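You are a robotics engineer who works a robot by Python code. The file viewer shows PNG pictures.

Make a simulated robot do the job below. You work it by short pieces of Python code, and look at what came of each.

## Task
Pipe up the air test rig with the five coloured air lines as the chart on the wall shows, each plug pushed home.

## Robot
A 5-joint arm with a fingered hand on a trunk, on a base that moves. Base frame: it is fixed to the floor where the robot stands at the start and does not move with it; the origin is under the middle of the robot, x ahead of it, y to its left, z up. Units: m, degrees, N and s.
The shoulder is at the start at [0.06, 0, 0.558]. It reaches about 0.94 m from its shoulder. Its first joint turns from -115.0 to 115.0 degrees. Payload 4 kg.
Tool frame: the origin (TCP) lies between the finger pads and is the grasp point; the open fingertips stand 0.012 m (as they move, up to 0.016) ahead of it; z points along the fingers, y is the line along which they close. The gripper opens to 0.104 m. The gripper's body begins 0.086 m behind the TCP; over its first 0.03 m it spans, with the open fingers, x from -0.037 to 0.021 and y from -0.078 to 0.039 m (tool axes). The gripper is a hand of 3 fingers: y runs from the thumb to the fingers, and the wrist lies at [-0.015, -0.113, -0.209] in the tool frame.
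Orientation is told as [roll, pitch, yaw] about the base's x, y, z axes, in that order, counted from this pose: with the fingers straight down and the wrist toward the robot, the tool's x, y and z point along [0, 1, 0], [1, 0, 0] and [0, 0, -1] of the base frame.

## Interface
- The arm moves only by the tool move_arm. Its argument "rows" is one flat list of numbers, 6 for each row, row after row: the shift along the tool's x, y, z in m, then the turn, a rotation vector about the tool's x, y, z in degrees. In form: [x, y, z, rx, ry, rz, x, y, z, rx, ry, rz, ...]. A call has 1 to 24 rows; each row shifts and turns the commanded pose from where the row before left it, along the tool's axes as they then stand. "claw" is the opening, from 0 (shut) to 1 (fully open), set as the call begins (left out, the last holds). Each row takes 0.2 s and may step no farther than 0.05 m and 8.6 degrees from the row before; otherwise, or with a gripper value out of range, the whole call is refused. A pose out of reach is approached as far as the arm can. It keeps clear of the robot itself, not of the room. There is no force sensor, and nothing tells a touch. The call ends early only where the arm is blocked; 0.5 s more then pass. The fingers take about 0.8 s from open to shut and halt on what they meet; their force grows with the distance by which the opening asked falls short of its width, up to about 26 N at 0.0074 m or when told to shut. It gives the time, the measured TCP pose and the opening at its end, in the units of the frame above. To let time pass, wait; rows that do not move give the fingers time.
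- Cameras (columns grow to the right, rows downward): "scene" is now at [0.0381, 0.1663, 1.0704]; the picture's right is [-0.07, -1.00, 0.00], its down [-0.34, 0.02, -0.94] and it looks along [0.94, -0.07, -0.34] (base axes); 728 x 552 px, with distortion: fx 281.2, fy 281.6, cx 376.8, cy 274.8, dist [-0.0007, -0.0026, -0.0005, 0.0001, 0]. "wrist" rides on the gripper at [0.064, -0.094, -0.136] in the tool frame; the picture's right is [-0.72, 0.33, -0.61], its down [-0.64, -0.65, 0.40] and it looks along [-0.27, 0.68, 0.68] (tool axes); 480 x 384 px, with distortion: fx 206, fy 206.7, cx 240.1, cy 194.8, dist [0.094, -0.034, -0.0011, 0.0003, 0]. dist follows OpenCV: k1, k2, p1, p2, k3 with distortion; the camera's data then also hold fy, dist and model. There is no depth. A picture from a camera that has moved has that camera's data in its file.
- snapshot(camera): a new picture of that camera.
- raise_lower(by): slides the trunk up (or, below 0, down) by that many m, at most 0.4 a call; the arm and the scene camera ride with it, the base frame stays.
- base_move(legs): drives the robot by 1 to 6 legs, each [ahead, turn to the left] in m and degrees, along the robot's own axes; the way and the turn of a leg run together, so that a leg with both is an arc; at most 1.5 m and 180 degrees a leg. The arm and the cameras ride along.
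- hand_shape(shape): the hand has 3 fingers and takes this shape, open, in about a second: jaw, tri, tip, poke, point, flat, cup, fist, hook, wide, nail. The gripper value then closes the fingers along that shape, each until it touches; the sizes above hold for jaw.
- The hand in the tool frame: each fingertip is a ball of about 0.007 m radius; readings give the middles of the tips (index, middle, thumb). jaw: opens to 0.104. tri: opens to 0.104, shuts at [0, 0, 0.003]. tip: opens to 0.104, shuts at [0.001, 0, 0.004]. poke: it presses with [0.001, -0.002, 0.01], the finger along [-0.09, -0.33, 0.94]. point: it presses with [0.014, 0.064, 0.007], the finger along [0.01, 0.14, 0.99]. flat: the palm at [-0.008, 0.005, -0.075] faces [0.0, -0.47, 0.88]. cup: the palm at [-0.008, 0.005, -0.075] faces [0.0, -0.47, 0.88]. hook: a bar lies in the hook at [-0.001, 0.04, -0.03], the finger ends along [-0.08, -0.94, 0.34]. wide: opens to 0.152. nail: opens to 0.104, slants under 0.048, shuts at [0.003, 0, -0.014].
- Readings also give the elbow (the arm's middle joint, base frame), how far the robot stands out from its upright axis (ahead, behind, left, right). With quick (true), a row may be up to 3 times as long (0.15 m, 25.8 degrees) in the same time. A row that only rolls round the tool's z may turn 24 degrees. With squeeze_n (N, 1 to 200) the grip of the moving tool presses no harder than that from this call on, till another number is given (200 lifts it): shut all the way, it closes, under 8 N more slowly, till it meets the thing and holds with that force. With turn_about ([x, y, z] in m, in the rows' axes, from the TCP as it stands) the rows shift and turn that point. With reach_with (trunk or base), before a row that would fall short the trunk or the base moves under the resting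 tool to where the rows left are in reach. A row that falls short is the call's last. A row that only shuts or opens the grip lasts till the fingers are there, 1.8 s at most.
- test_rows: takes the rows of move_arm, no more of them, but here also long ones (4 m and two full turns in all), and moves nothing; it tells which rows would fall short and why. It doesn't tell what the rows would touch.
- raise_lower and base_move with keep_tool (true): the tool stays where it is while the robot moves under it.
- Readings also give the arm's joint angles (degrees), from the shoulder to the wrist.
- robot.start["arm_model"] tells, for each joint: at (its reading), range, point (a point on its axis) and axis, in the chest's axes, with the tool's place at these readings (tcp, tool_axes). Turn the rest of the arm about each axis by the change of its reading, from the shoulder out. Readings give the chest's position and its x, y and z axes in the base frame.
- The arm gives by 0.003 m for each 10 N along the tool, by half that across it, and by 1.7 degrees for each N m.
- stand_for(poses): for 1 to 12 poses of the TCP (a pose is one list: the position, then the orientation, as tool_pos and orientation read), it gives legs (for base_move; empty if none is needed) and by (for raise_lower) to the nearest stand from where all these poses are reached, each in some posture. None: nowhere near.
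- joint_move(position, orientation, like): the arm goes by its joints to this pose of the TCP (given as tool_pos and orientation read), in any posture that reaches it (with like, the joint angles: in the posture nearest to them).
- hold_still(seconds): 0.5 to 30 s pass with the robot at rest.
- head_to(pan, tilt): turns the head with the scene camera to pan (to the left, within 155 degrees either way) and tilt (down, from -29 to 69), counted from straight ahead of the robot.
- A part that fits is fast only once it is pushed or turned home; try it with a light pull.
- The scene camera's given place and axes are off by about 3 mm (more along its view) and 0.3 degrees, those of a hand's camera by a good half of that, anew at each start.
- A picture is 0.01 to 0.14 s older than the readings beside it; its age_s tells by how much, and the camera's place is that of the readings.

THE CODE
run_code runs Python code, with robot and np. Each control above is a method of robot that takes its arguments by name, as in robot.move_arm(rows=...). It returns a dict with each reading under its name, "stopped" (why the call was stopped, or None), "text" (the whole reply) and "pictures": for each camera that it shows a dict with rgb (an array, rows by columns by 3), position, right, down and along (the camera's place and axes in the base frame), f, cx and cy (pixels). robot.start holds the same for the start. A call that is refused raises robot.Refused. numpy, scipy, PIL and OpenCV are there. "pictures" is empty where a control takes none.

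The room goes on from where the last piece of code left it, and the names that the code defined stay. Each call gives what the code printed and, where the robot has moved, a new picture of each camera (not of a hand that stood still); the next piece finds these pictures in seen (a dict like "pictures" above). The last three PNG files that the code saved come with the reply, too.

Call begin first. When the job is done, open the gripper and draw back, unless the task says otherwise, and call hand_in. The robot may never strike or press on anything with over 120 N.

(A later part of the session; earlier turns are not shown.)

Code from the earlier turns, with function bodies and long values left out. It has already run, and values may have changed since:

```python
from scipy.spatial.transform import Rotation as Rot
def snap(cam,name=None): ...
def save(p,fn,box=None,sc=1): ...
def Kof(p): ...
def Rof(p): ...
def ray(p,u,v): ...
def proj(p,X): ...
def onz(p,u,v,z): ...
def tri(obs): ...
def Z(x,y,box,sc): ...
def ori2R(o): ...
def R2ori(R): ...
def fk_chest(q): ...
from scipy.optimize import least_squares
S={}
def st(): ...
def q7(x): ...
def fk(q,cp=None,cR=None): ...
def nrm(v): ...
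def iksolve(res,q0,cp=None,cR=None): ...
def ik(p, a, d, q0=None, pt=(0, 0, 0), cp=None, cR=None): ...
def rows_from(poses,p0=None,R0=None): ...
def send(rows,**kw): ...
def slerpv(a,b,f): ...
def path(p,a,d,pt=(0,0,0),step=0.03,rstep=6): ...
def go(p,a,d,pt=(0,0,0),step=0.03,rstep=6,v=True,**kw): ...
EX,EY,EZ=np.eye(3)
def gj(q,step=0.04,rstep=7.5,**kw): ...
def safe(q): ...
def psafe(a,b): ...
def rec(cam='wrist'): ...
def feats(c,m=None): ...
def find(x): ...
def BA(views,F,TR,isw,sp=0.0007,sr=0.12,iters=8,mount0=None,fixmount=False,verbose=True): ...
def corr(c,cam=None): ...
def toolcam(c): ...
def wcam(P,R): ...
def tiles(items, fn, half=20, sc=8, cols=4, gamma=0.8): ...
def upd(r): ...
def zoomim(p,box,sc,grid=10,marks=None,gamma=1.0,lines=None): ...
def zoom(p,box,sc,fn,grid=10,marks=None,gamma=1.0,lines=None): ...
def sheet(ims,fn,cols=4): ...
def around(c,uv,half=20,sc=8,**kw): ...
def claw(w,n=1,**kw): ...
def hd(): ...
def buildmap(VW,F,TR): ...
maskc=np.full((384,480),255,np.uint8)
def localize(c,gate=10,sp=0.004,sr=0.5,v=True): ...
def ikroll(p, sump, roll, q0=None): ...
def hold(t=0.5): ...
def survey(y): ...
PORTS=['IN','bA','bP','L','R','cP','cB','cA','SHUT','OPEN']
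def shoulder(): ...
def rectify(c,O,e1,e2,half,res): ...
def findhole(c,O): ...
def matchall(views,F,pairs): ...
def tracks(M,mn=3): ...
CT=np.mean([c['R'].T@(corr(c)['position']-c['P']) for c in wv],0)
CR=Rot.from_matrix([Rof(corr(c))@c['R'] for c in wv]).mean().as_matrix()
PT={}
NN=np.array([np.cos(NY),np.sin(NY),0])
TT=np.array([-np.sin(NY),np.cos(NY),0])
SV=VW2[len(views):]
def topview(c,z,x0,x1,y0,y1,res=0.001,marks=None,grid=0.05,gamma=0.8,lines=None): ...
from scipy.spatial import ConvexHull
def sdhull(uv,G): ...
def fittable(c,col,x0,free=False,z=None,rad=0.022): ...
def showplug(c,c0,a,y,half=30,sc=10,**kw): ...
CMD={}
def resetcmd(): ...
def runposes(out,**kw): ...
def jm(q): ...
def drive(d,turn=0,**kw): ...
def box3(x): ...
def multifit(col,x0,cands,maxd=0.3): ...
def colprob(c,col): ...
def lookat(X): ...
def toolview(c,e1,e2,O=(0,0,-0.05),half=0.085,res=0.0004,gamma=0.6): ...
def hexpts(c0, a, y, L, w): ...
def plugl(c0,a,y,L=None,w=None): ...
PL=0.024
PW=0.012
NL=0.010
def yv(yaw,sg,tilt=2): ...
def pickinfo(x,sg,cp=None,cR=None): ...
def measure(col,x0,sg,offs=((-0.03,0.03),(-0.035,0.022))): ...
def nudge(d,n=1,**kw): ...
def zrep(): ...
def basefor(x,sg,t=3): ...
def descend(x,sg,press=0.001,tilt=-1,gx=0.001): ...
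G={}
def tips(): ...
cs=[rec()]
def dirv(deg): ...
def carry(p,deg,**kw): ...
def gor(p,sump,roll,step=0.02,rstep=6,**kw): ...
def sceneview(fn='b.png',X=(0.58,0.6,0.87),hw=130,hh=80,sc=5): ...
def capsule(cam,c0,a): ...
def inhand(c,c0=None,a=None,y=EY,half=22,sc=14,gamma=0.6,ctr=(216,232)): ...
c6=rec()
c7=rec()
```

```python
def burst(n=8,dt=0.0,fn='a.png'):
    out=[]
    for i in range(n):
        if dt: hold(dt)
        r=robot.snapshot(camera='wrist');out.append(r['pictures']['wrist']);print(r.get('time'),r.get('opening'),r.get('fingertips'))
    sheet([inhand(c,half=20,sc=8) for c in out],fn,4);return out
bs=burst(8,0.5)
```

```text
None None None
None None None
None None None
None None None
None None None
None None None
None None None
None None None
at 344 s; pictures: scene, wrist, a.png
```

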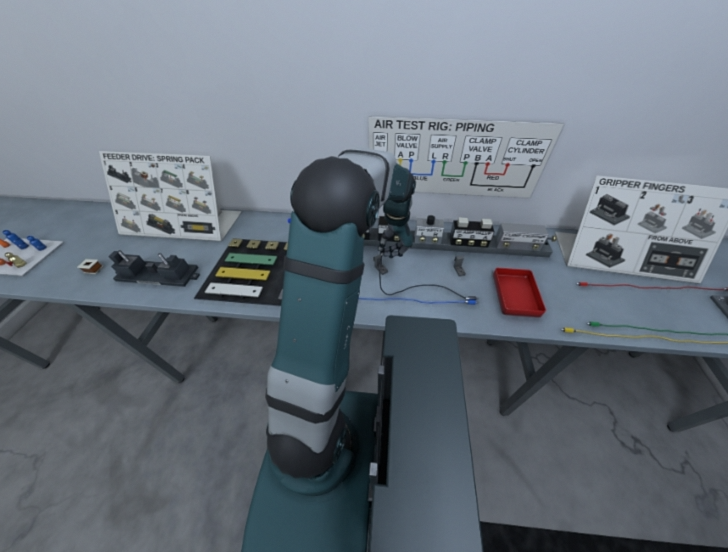

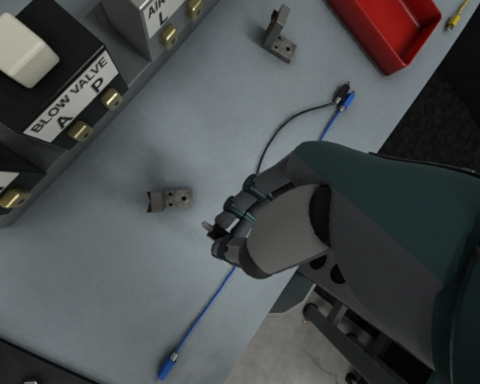

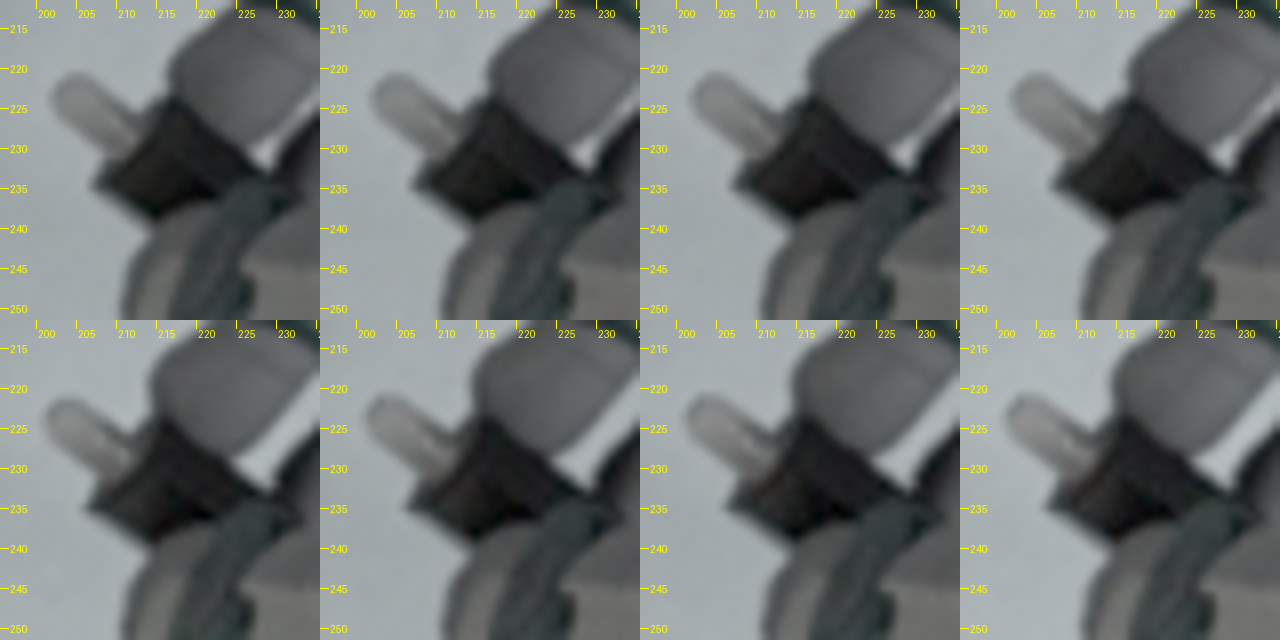

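```python
send([[0]*6],squeeze_n=14);tips()
def burst(n=8,dt=1.0,fn='a.png'):
    out=[]
    for i in range(n):
        hold(dt);out.append(rec())
    tips();sheet([inhand(c,half=20,sc=8) for c in out],fn,4);return out
bs=burst(8,1.5)
```

```text
open 0.0068 [[10.0, 10.6, 4.1], [-9.1, 9.4, 2.8], [1.0, -10.7, 3.3]]
open 0.0073 [[8.5, 9.7, 3.7], [-9.1, 9.4, 2.8], [-0.3, -11.8, 2.8]]
at 357 s; pictures: scene, wrist, a.png
```

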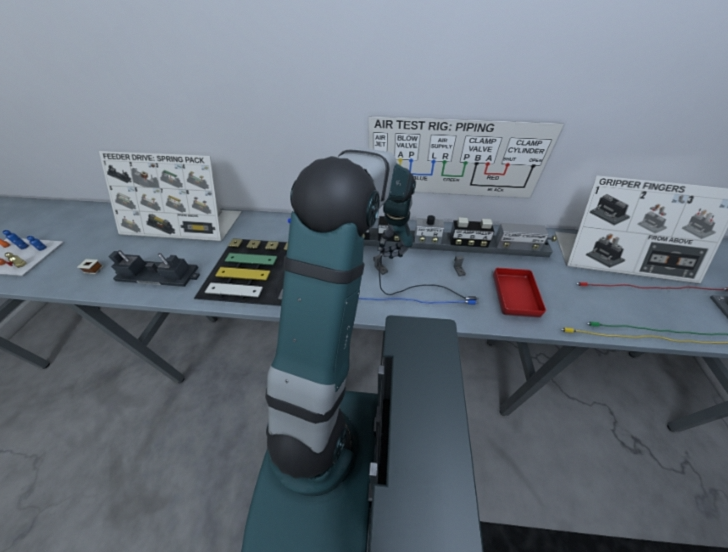

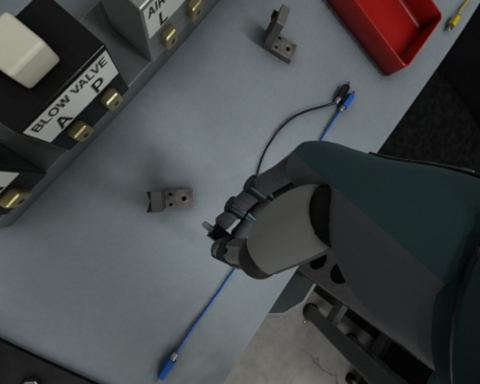

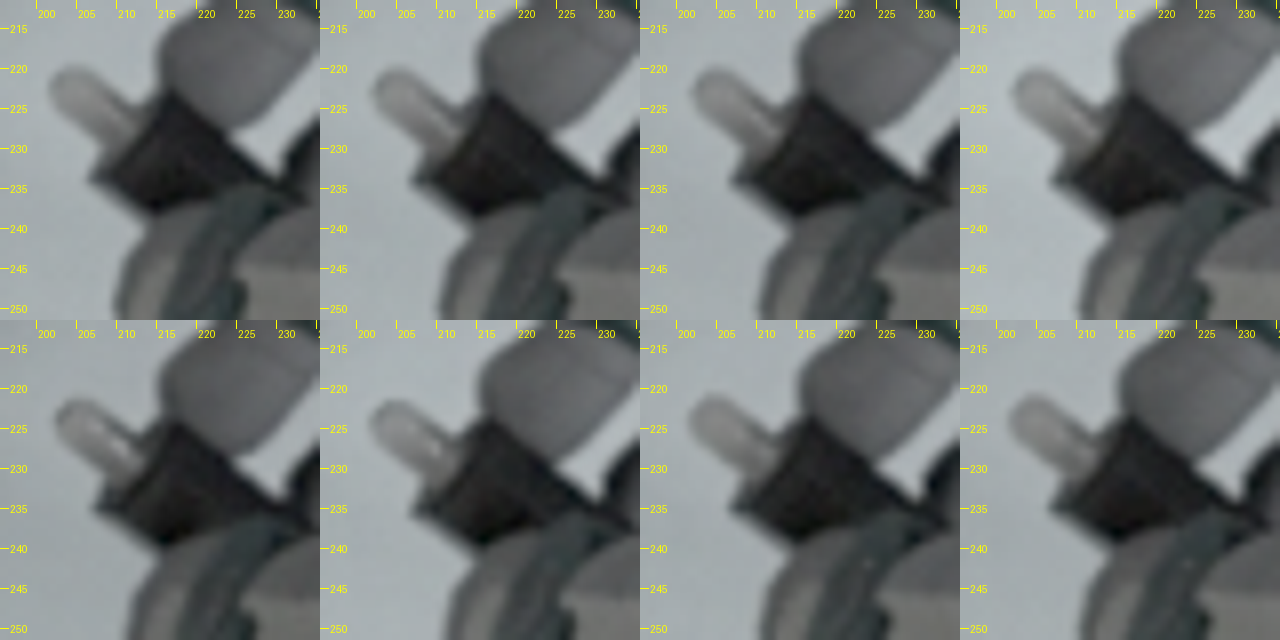

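```python
gor([0.56,0.74,1.02],177,80)
drive(-0.14);sceneview('a.png',hw=110,hh=70,sc=4)
drive(-0.15);print(shoulder(),hd());st();sceneview('b.png',hw=110,hh=70,sc=4);
```

```text
[0.0386 0.5199 1.0975] 93.33655887236945
t 361.7 p [0.5776 0.4495 1.0212] ori [3.1, 36.4, -89.3] q [105.   27.1  89.2  60.9  79.4] open 0.0083 base [0.0331, 0.4615, 93.6] chest [0.042  0.4622 1.098 ]
at 362 s; pictures: scene, wrist, a.png, b.png
```

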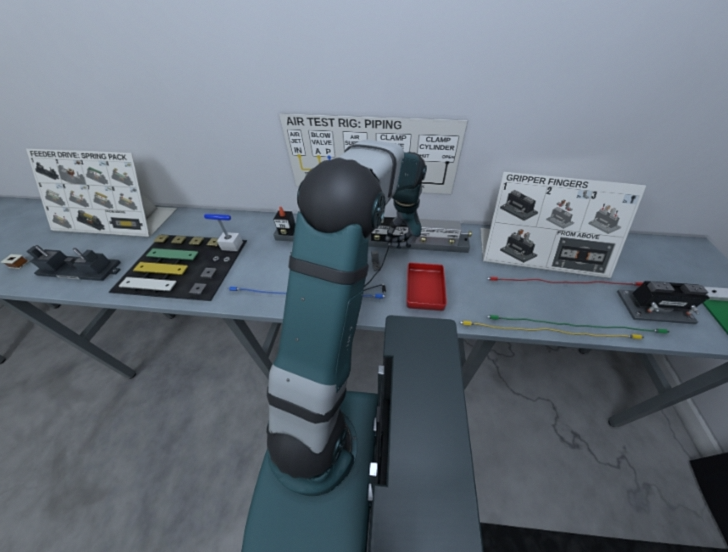

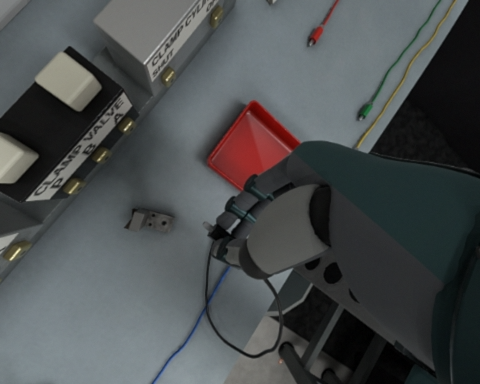

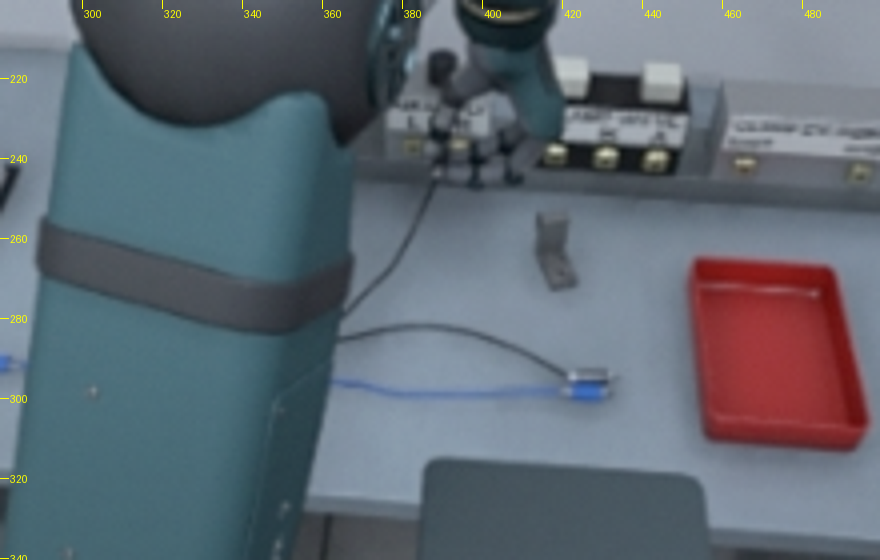

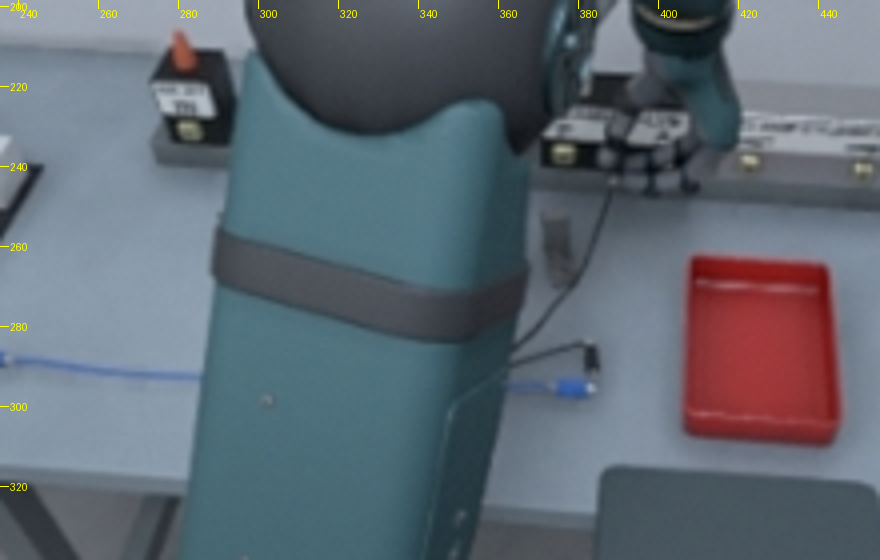

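```python
def brass(c):
    a=c['rgb'].astype(float);r,g,b=a[...,0],a[...,1],a[...,2]
    return np.clip(((r+g)/2-b-3)/16,0,1)
PD=[0.0085,0.007,0.002]
def portsd(c,O,G,pd=None):
    hw,dp,rr=pd or PD
    X=np.array([O+NN*i+TT*j*(hw-rr)+EZ*k*(hw-rr) for i in(rr,dp-rr*0.3) for j in(1,-1) for k in(1,-1)])
    uv=proj(c,X);pc=Rof(c)@(O-c['position'])
    return sdhull(uv,G)-rr*c['f']/pc[2]
def visports(c,keys=None,maxd=0.26,m=None):
    m=maskc if m is None else m;out=[]
    for k in keys or PORTS:
        v=PT[k]-c['position']
        if nrm(v)@c['along']<0.6 or np.linalg.norm(v)>maxd: continue
        uv=proj(c,PT[k]+NN*0.003)
        if 18<uv[0]<460 and 18<uv[1]<365 and m[int(uv[1]),int(uv[0])]: out.append(k)
    return out
def pixnear(c,k,marg=4):
    uv=proj(c,PT[k]).astype(int);U,V=np.meshgrid(np.arange(max(0,uv[0]-35),min(480,uv[0]+35)),np.arange(max(0,uv[1]-35),min(384,uv[1]+35)));Gp=np.c_[U.ravel(),V.ravel()]
    return Gp[portsd(c,PT[k],Gp)<marg]
D=[]
for c in SV:
    f=brass(c)
    for k in visports(c,['IN','bA','bP','cP','cB','cA'],0.22):
        Gp=pixnear(c,k,3);D.append((c,k,Gp,f[Gp[:,1],Gp[:,0]]))
sg_=lambda s:1/(1+np.exp(np.clip(s/0.5,-30,30)))
o=least_squares(lambda x:np.concatenate([sg_(portsd(c,PT[k]+NN*x[3]+EZ*x[4],Gp,list(x[:3])))-ff for c,k,Gp,ff in D]),PD+[0,0],x_scale=0.001);print(len(D),o.x*1000)
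tip=lambda:G['c']+G['a']*(PL/2+NL)
G['c']=np.array([0.0008,-0.0005,0.006])
def aim(k,back,up=0,lat=0,step=0.01,d=None,**kw): return go(PT[k]-NN*back+EZ*up+TT*lat,G['a'],NN if d is None else d,tip(),step=step,**kw)
aim('cB',0.03,0.08,step=0.02);aim('cB',0.012,0.02);hold()
def portl(k):
    hw,dp,rr=PD;O=PT[k];sq=[(1,1),(1,-1),(-1,-1),(-1,1),(1,1)]
    return [np.array([O+TT*j*hw+EZ*i*hw for i,j in sq]),np.array([O+0.003*(TT*np.cos(t)+EZ*np.sin(t)) for t in np.linspace(0,2*np.pi,13)])]
def look(k,fn='a.png',half=45,sc=10,ctr=(205,222)):
    c=corr(rec());S['c']=c;t=toolcam(c)
    L=[proj(c,l) for l in portl(k)]+[proj(t,capsule(t,G['c'],G['a']))]
    sheet([around(c,ctr,half,sc,gamma=0.6),around(c,ctr,half,sc,gamma=0.6,lines=L)],fn);return c
look('cB');
```

```text
5 [7.9509 6.1188 0.3416 1.6404 3.093 ]
go err mm [-0.5726 -1.3483  0.0162] deg 0.05 q [102.3  43.9  66.6  67.2  79.9] open 0.0081
go err mm [-0.6415  1.2858  1.0416] deg 0.14 q [101.9  50.9  63.8  62.9  80.4] open 0.0082
at 367 s; pictures: scene, wrist, a.png
```

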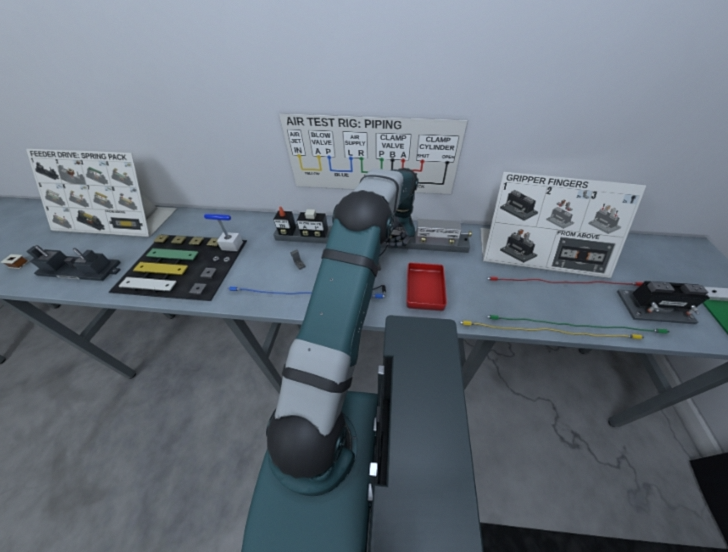

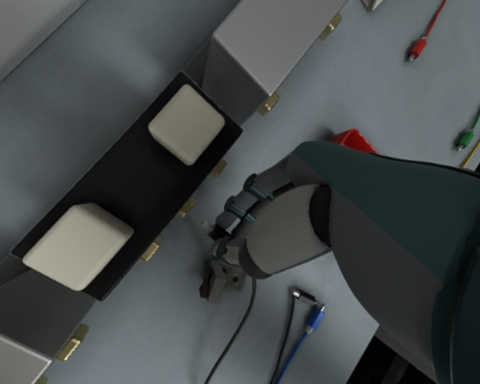

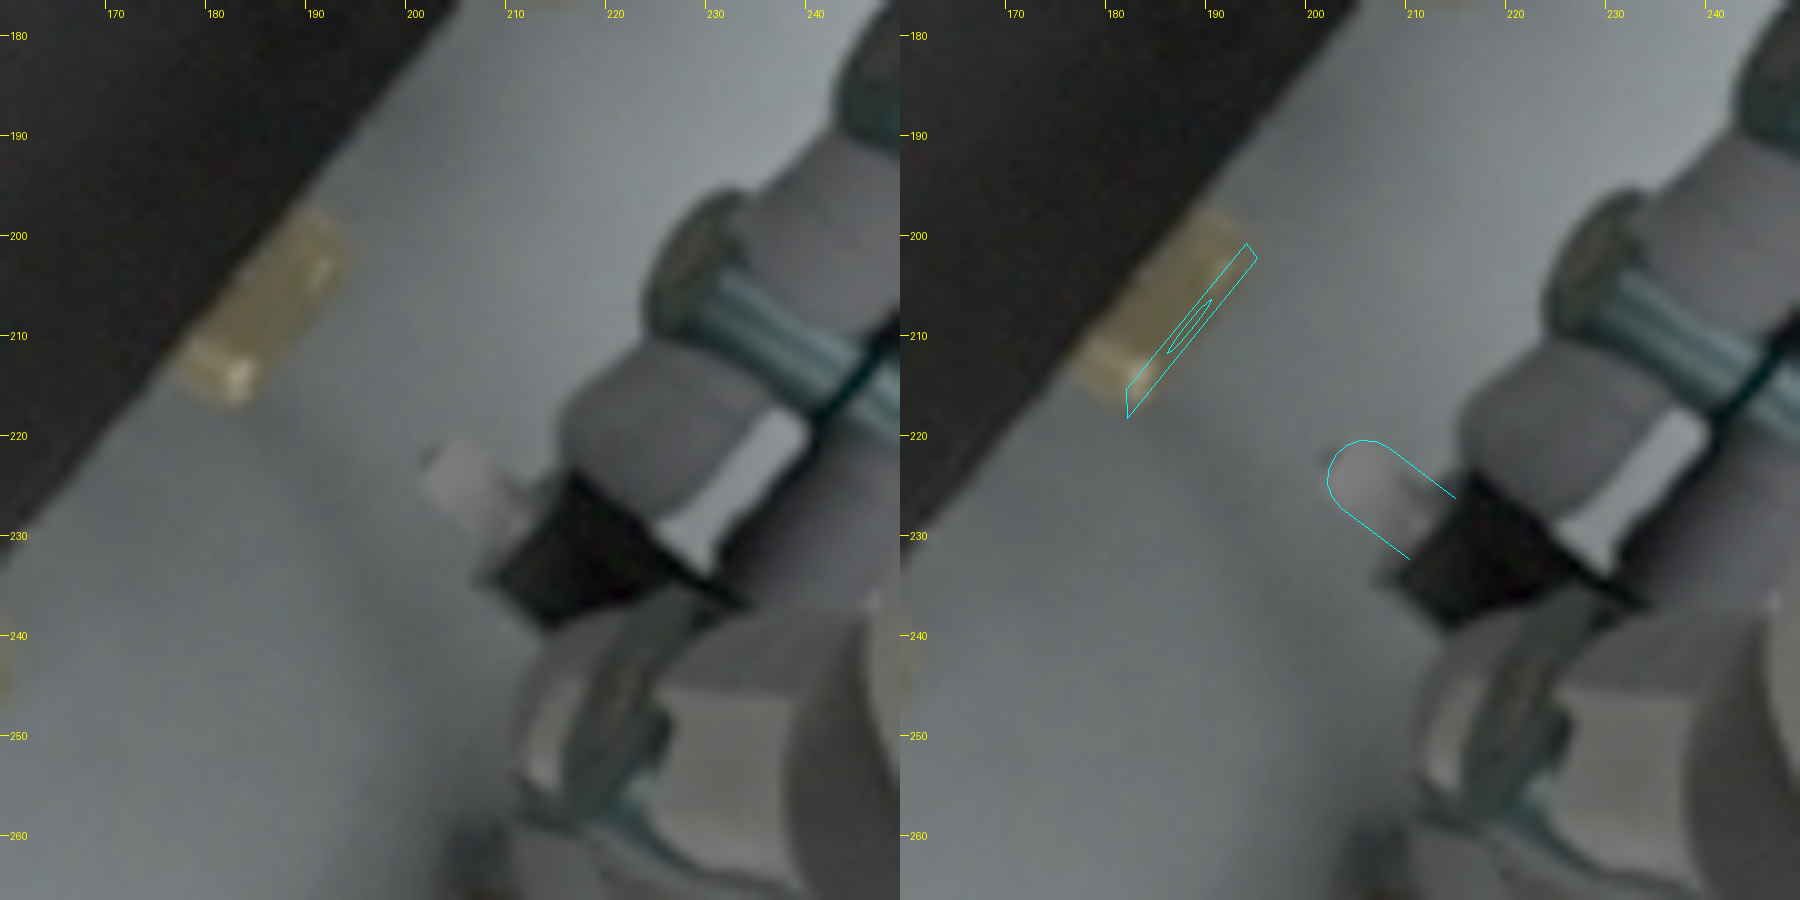

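```python
def tiperr(k):
    hold();c=corr(rec());e1=S['p']+S['R']@tip()-PT[k];e2=c['position']+Rof(c).T@CR@(tip()-CT)-PT[k];e3=CMD['p']+CMD['R']@tip()-PT[k]
    f=lambda e:(1000*np.array([e@NN,e@TT,e[2]])).round(1)
    print('tip in/left/up: read',f(e1),'cam',f(e2),'cmd',f(e3),'dir',np.degrees(np.arcsin([(S['R']@G['a'])@TT,(S['R']@G['a'])[2]])).round(1));return f(e1),f(e2),f(e3)
aim('cB',0.005,0,step=0.005,v=False);tiperr('cB');look('cB',half=30,sc=14,ctr=(208,226));tips()
```

```text
tip in/left/up: read [-6.5  1.2  0.3] cam [-8.4  0.7 -0. ] cmd [-5. -0.  0.] dir [-0.2  0. ]
open 0.0082 [[9.0, 10.1, 3.7], [-9.1, 9.4, 2.8], [0.5, -12.2, 2.4]]
at 369 s; pictures: scene, wrist, a.png
```

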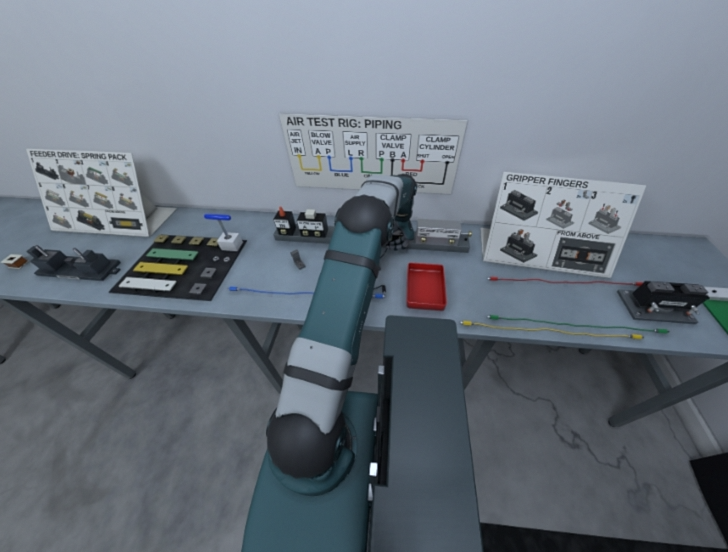

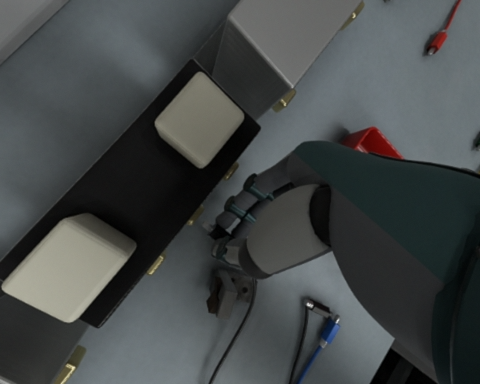

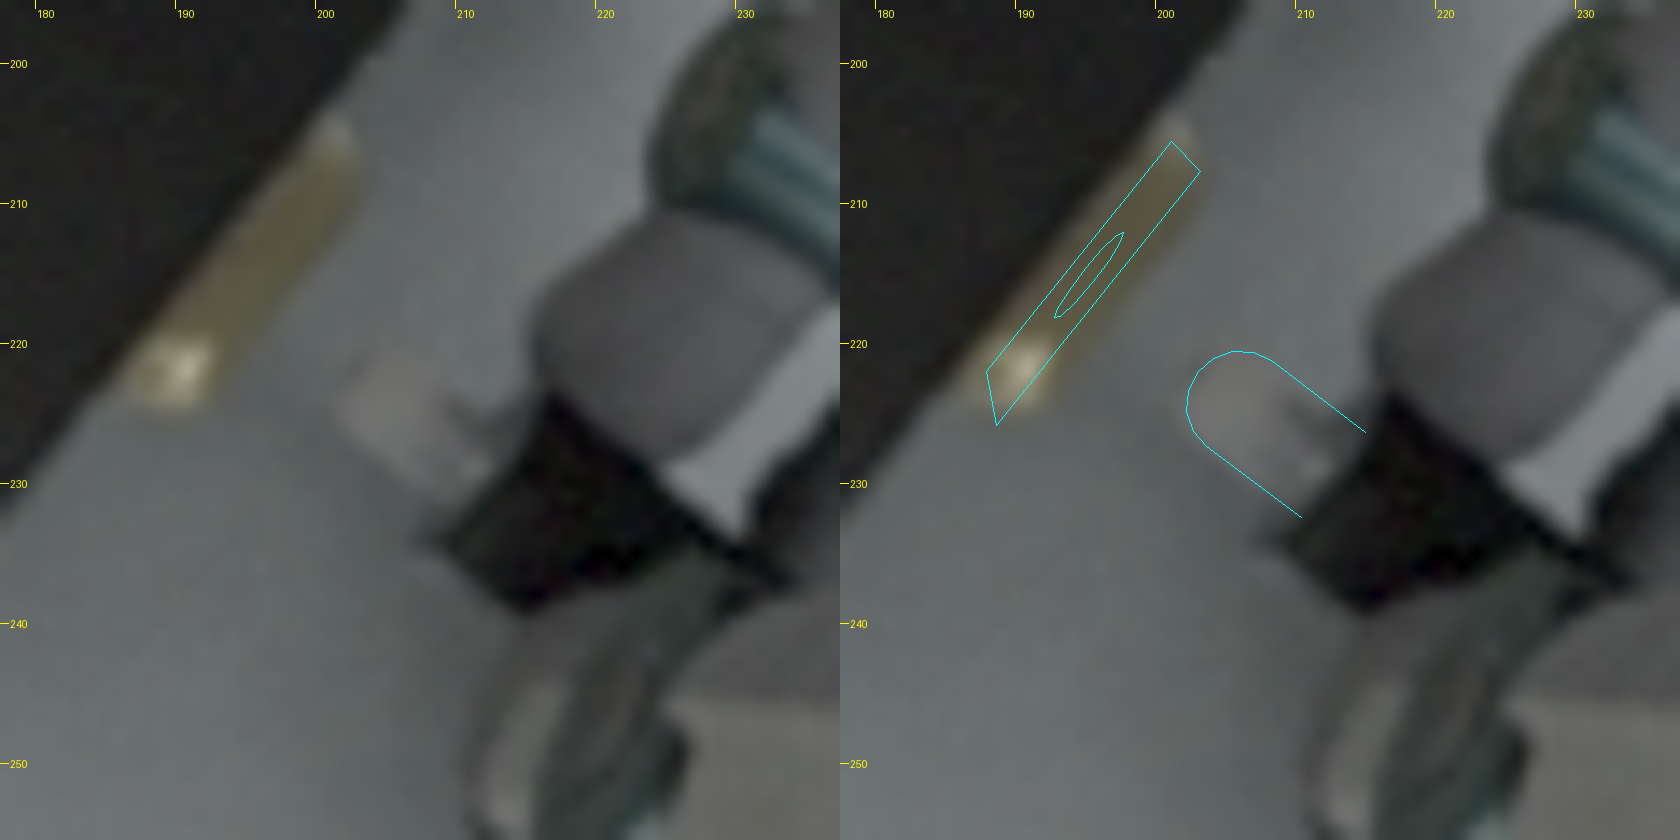

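```python
cs=[]
for b in (0.001,-0.002,-0.005,-0.008):
    aim('cB',b,0,-0.001,step=0.002,v=False);e=tiperr('cB');cs.append(corr(rec()));tips()
    if e[2][0]-(e[0][0]+e[1][0])/2>5: break
def ov(c,k,half=25,sc=9,ctr=(210,226)):
    t=toolcam(c);L=[proj(c,l) for l in portl(k)]+[proj(t,capsule(t,G['c'],G['a']))]
    return around(c,ctr,half,sc,gamma=0.6,lines=L)
sheet([around(c,(210,226),25,9,gamma=0.6) for c in cs]+[ov(c,'cB') for c in cs],'a.png',len(cs))
```

```text
tip in/left/up: read [-1.8 -0.6  0.9] cam [-0.6 -1.5  1.7] cmd [-1. -1. -0.] dir [-0.1 -0.1]
open 0.0068 [[9.0, 10.1, 3.7], [-9.1, 9.4, 2.8], [0.5, -11.6, 3.3]]
tip in/left/up: read [ 0.3 -0.8  0.4] cam [ 0.3 -1.1  1.2] cmd [ 2. -1. -0.] dir [0. 0.]
open 0.0062 [[8.6, 9.1, 3.8], [-9.1, 9.4, 2.8], [0.5, -11.6, 3.3]]
tip in/left/up: read [ 2.  -0.8 -0.1] cam [ 3.  -1.4  1.4] cmd [ 5. -1. -0.] dir [-0.  -0.2]
open 0.0061 [[9.2, 10.1, 3.7], [-8.0, 9.8, 3.7], [0.3, -12.5, 2.6]]
tip in/left/up: read [ 4.9 -0.4  0.3] cam [ 4.8 -0.6  0. ] cmd [ 8. -1.  0.] dir [ 0.  -0.2]
open 0.0062 [[9.2, 10.1, 3.7], [-8.0, 9.8, 3.7], [0.6, -12.3, 2.9]]
at 375 s; pictures: scene, wrist, a.png
```

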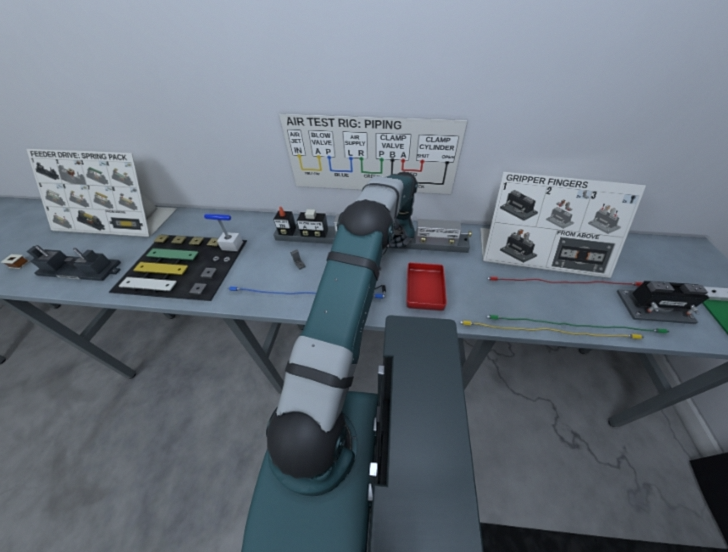

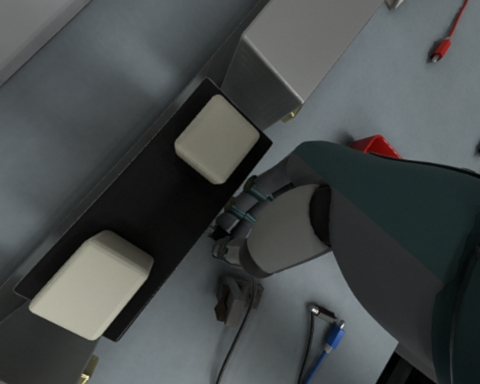

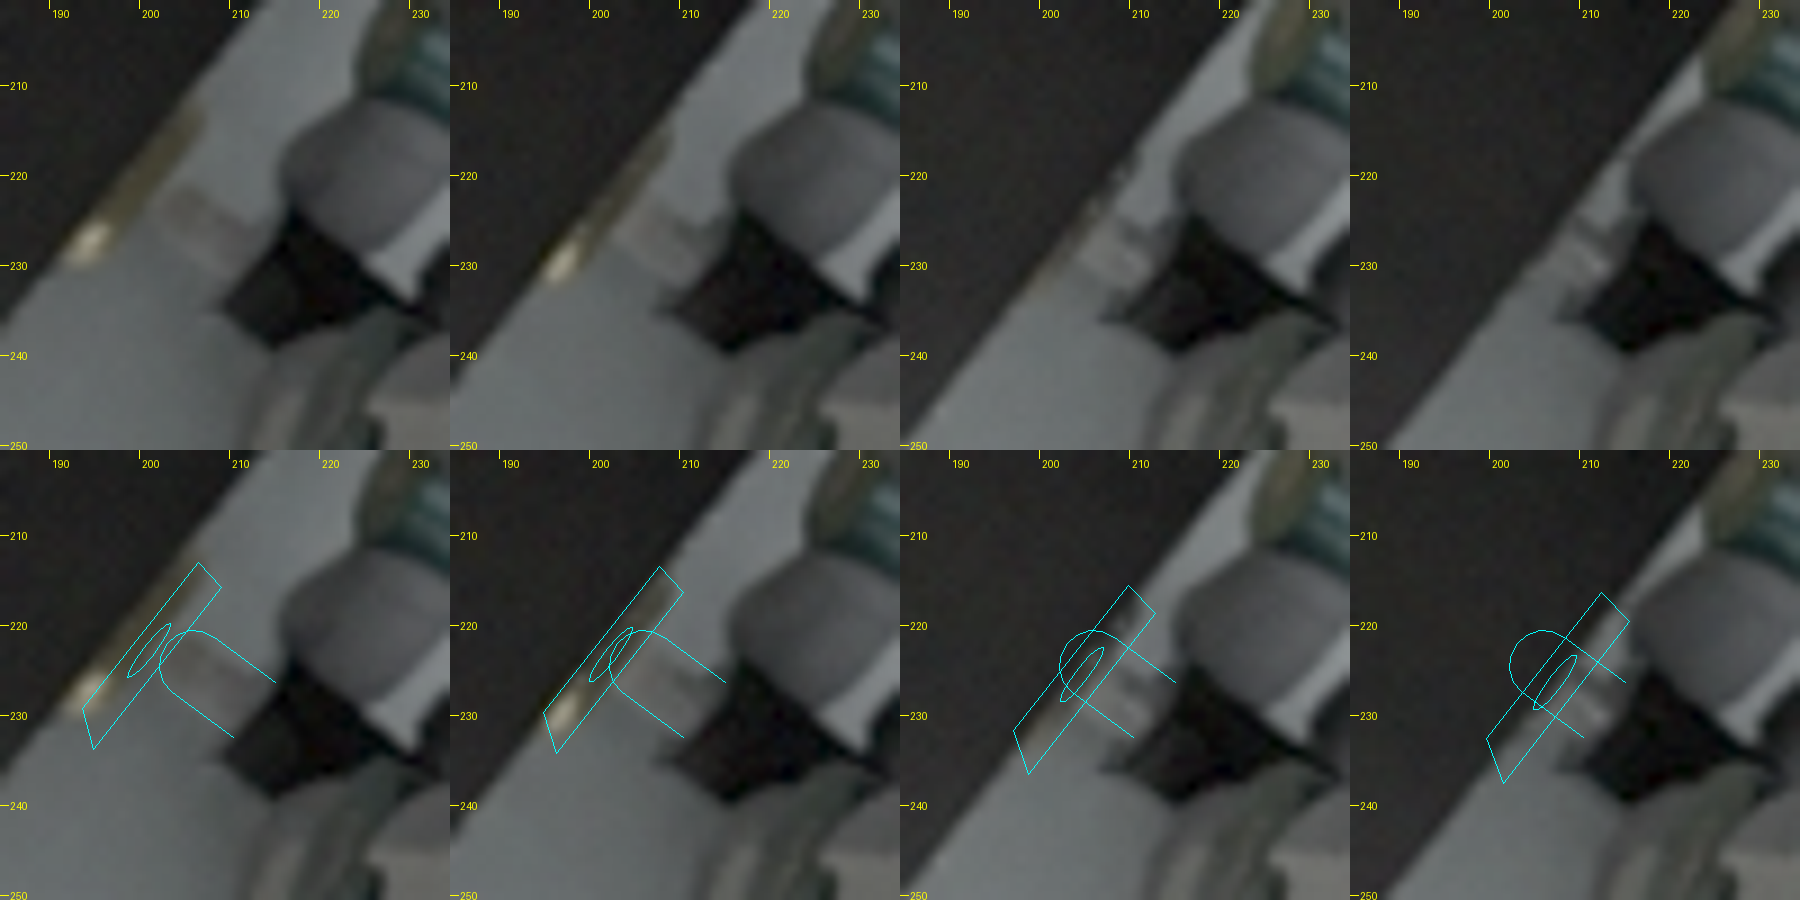

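```python
cs=[]
for b in (-0.010,-0.012,-0.014,-0.016):
    aim('cB',b,0,-0.0007,step=0.002,v=False);e=tiperr('cB');cs.append(corr(rec()));tips()
    if e[2][0]-(e[0][0]+e[1][0])/2>6.5: break
sheet([around(c,(215,230),25,9,gamma=0.5) for c in cs]+[ov(c,'cB',ctr=(215,230)) for c in cs],'a.png',len(cs))
```

```text
tip in/left/up: read [ 4.6 -1.  -0.3] cam [ 6.3 -0.  -0.9] cmd [10.  -0.7 -0. ] dir [ 0.1 -0.3]
open 0.0065 [[7.3, 9.8, 4.1], [-8.0, 9.8, 3.7], [-0.9, -11.9, 3.7]]
tip in/left/up: read [ 5.  -1.  -0.3] cam [7.3 0.2 0.5] cmd [12.  -0.7 -0. ] dir [ 0.1 -0.6]
open 0.0059 [[8.1, 9.1, 3.7], [-7.9, 9.5, 3.2], [-0.5, -12.2, 3.6]]
tip in/left/up: read [ 6.5 -0.6 -0.6] cam [ 7.1 -1.2  0.3] cmd [14.  -0.7 -0. ] dir [-0.  -0.7]
open 0.0066 [[8.6, 9.8, 3.9], [-7.9, 9.5, 3.2], [-0.5, -12.2, 3.6]]
at 380 s; pictures: scene, wrist, a.png
```

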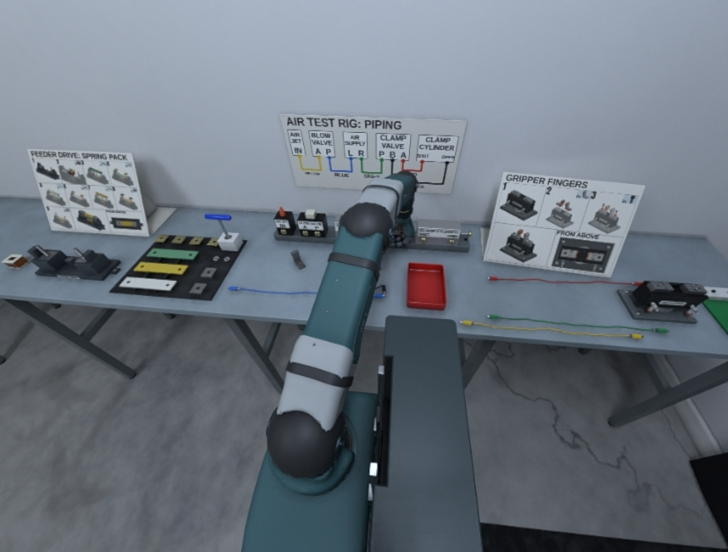

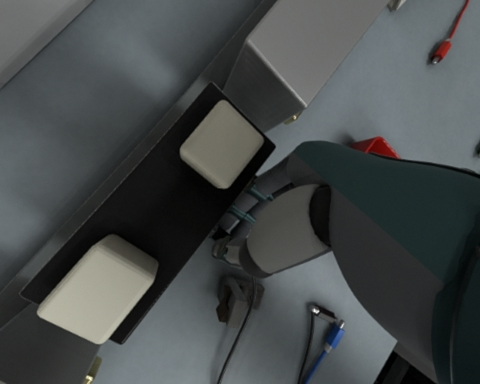

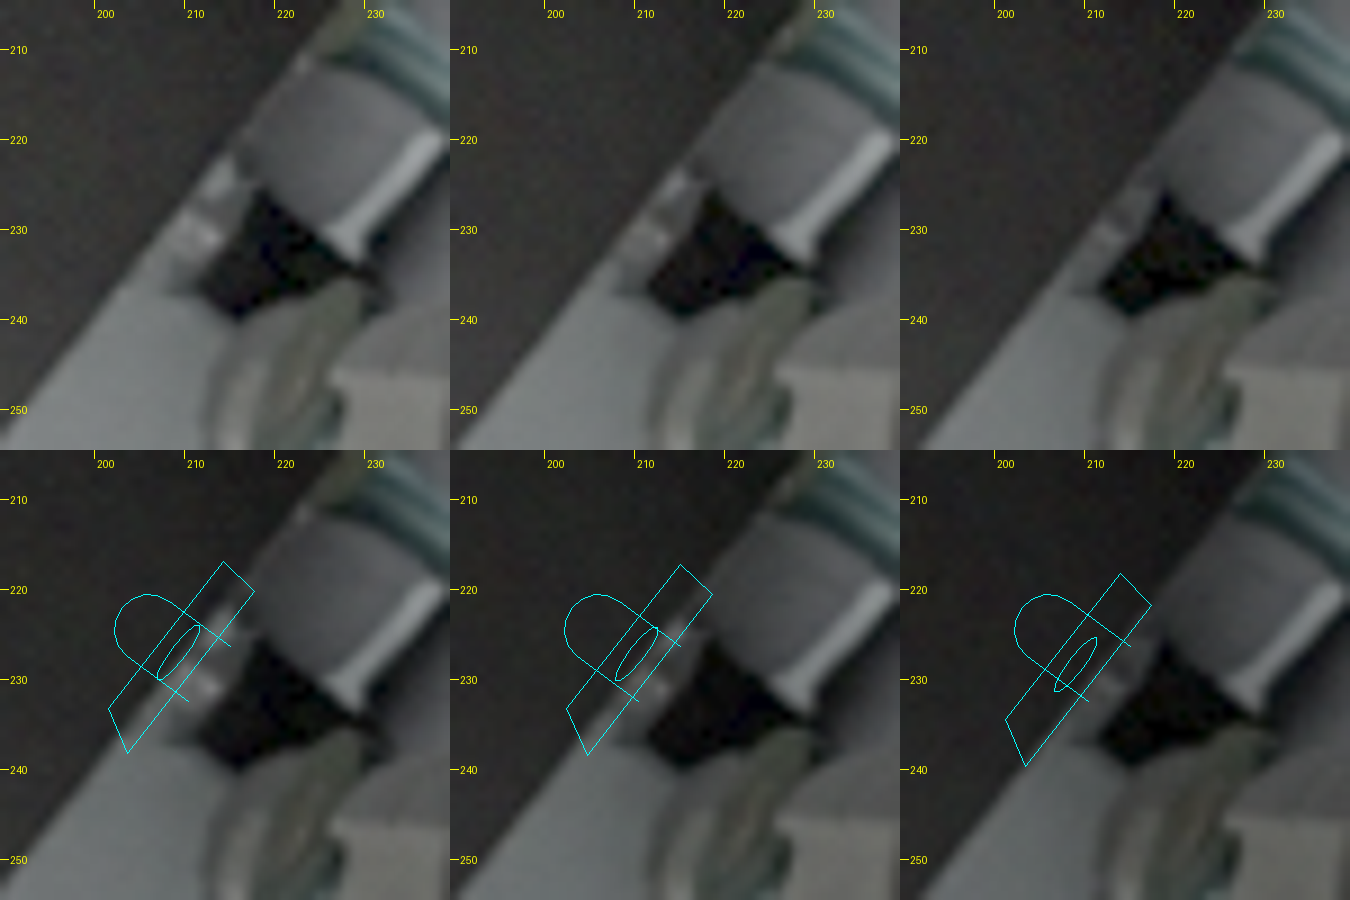

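```python
cs=[]
for b in (-0.008,-0.005,-0.002,0.001):
    aim('cB',b,0,-0.0007,step=0.002,v=False);e=tiperr('cB');cs.append(corr(rec()));tips()
sheet([around(c,(215,230),25,9,gamma=0.5) for c in cs]+[ov(c,'cB',ctr=(215,230)) for c in cs],'a.png',len(cs))
```

```text
tip in/left/up: read [ 5.  -0.9  1.3] cam [ 5.4 -0.7  1. ] cmd [ 8.  -0.7 -0. ] dir [ 0.1 -0.2]
open 0.0065 [[9.1, 10.0, 3.6], [-7.9, 9.5, 3.2], [1.0, -12.4, 2.7]]
tip in/left/up: read [ 4.1 -1.1  1.7] cam [ 4.9 -0.4  1.3] cmd [ 5.  -0.7  0. ] dir [ 0.3 -0.2]
open 0.0067 [[9.1, 10.0, 3.6], [-9.5, 7.8, 3.4], [2.5, -11.3, 3.2]]
tip in/left/up: read [ 1.9 -1.9  1.6] cam [1.5 0.2 2.4] cmd [ 2.  -0.7  0. ] dir [-0.1  0. ]
open 0.0081 [[9.1, 10.0, 3.7], [-8.9, 9.4, 2.8], [2.6, -11.2, 2.4]]
tip in/left/up: read [-1.7 -1.3  0.3] cam [-1.8 -1.2  2. ] cmd [-1.  -0.7  0. ] dir [-0.1  0. ]
open 0.0049 [[9.1, 10.0, 3.7], [-9.2, 7.7, 3.1], [0.8, -10.8, 2.1]]
at 385 s; pictures: scene, wrist, a.png
```

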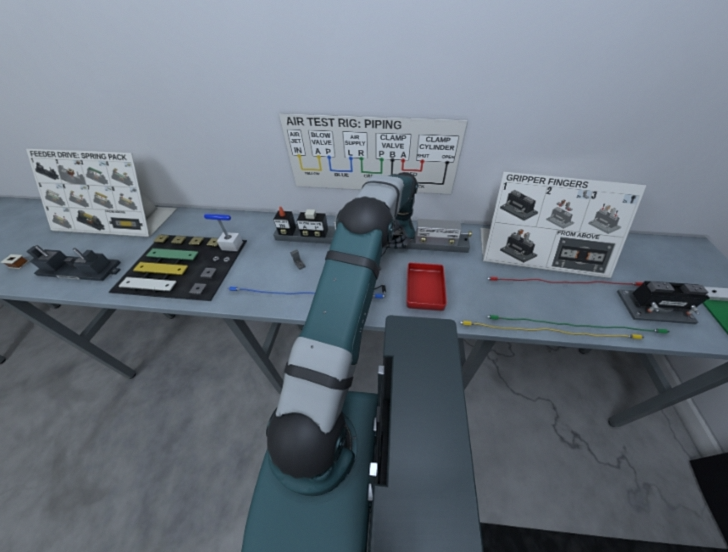

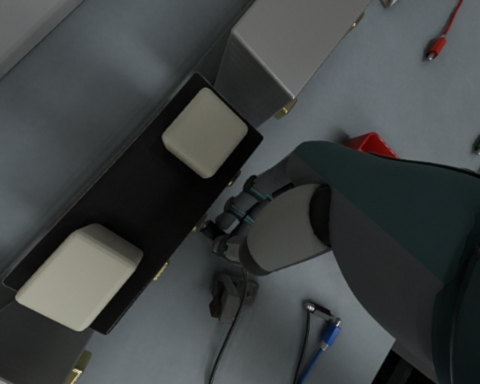

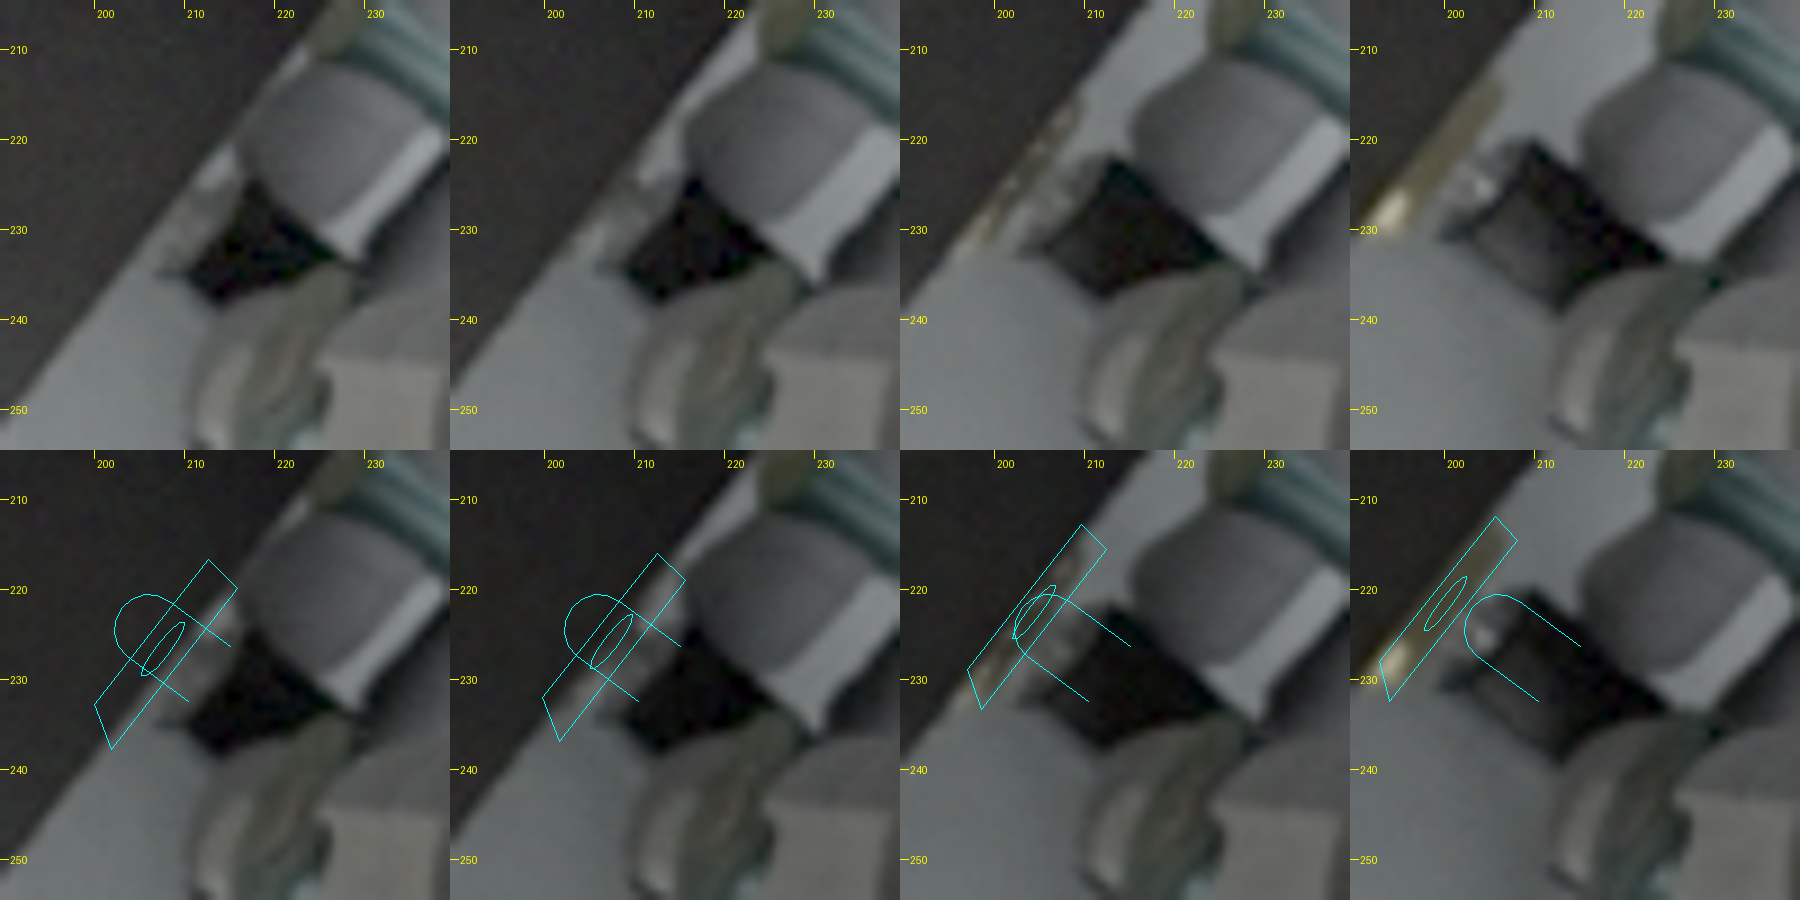

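```python
send([[0]*6],squeeze_n=22)
cs=[]
for b in (-0.002,-0.005,-0.007,-0.009):
    aim('cB',b,0,-0.0007,step=0.002,v=False);e=tiperr('cB');cs.append(corr(rec()));tips()
    if e[2][0]-(e[0][0]+e[1][0])/2>6.5: break
sheet([around(c,(212,228),25,9,gamma=0.5) for c in cs]+[ov(c,'cB',ctr=(212,228)) for c in cs],'a.png',len(cs))
```

```text
tip in/left/up: read [-1.4 -1.1 -0.1] cam [-1.2 -1.2  2.7] cmd [ 2.  -0.7 -0. ] dir [-0.1 -0.2]
open 0.0036 [[9.0, 9.7, 4.8], [-9.2, 6.7, 2.3], [1.1, -9.2, 3.6]]
tip in/left/up: read [-0.7 -1.4  0.8] cam [-0.4 -1.4  2.4] cmd [ 5.  -0.7 -0. ] dir [-0.1 -0.5]
open 0.0052 [[9.4, 9.1, 3.5], [-9.1, 7.2, 2.5], [-0.7, -8.7, 2.6]]
tip in/left/up: read [-1.5 -2.   1.9] cam [-1.3 -2.1  1.2] cmd [ 7.  -0.7 -0. ] dir [ 0.  -0.8]
open 0.0032 [[8.6, 9.2, 5.3], [-9.1, 7.2, 2.5], [-0.8, -8.3, 1.8]]
at 390 s; pictures: scene, wrist, a.png
```

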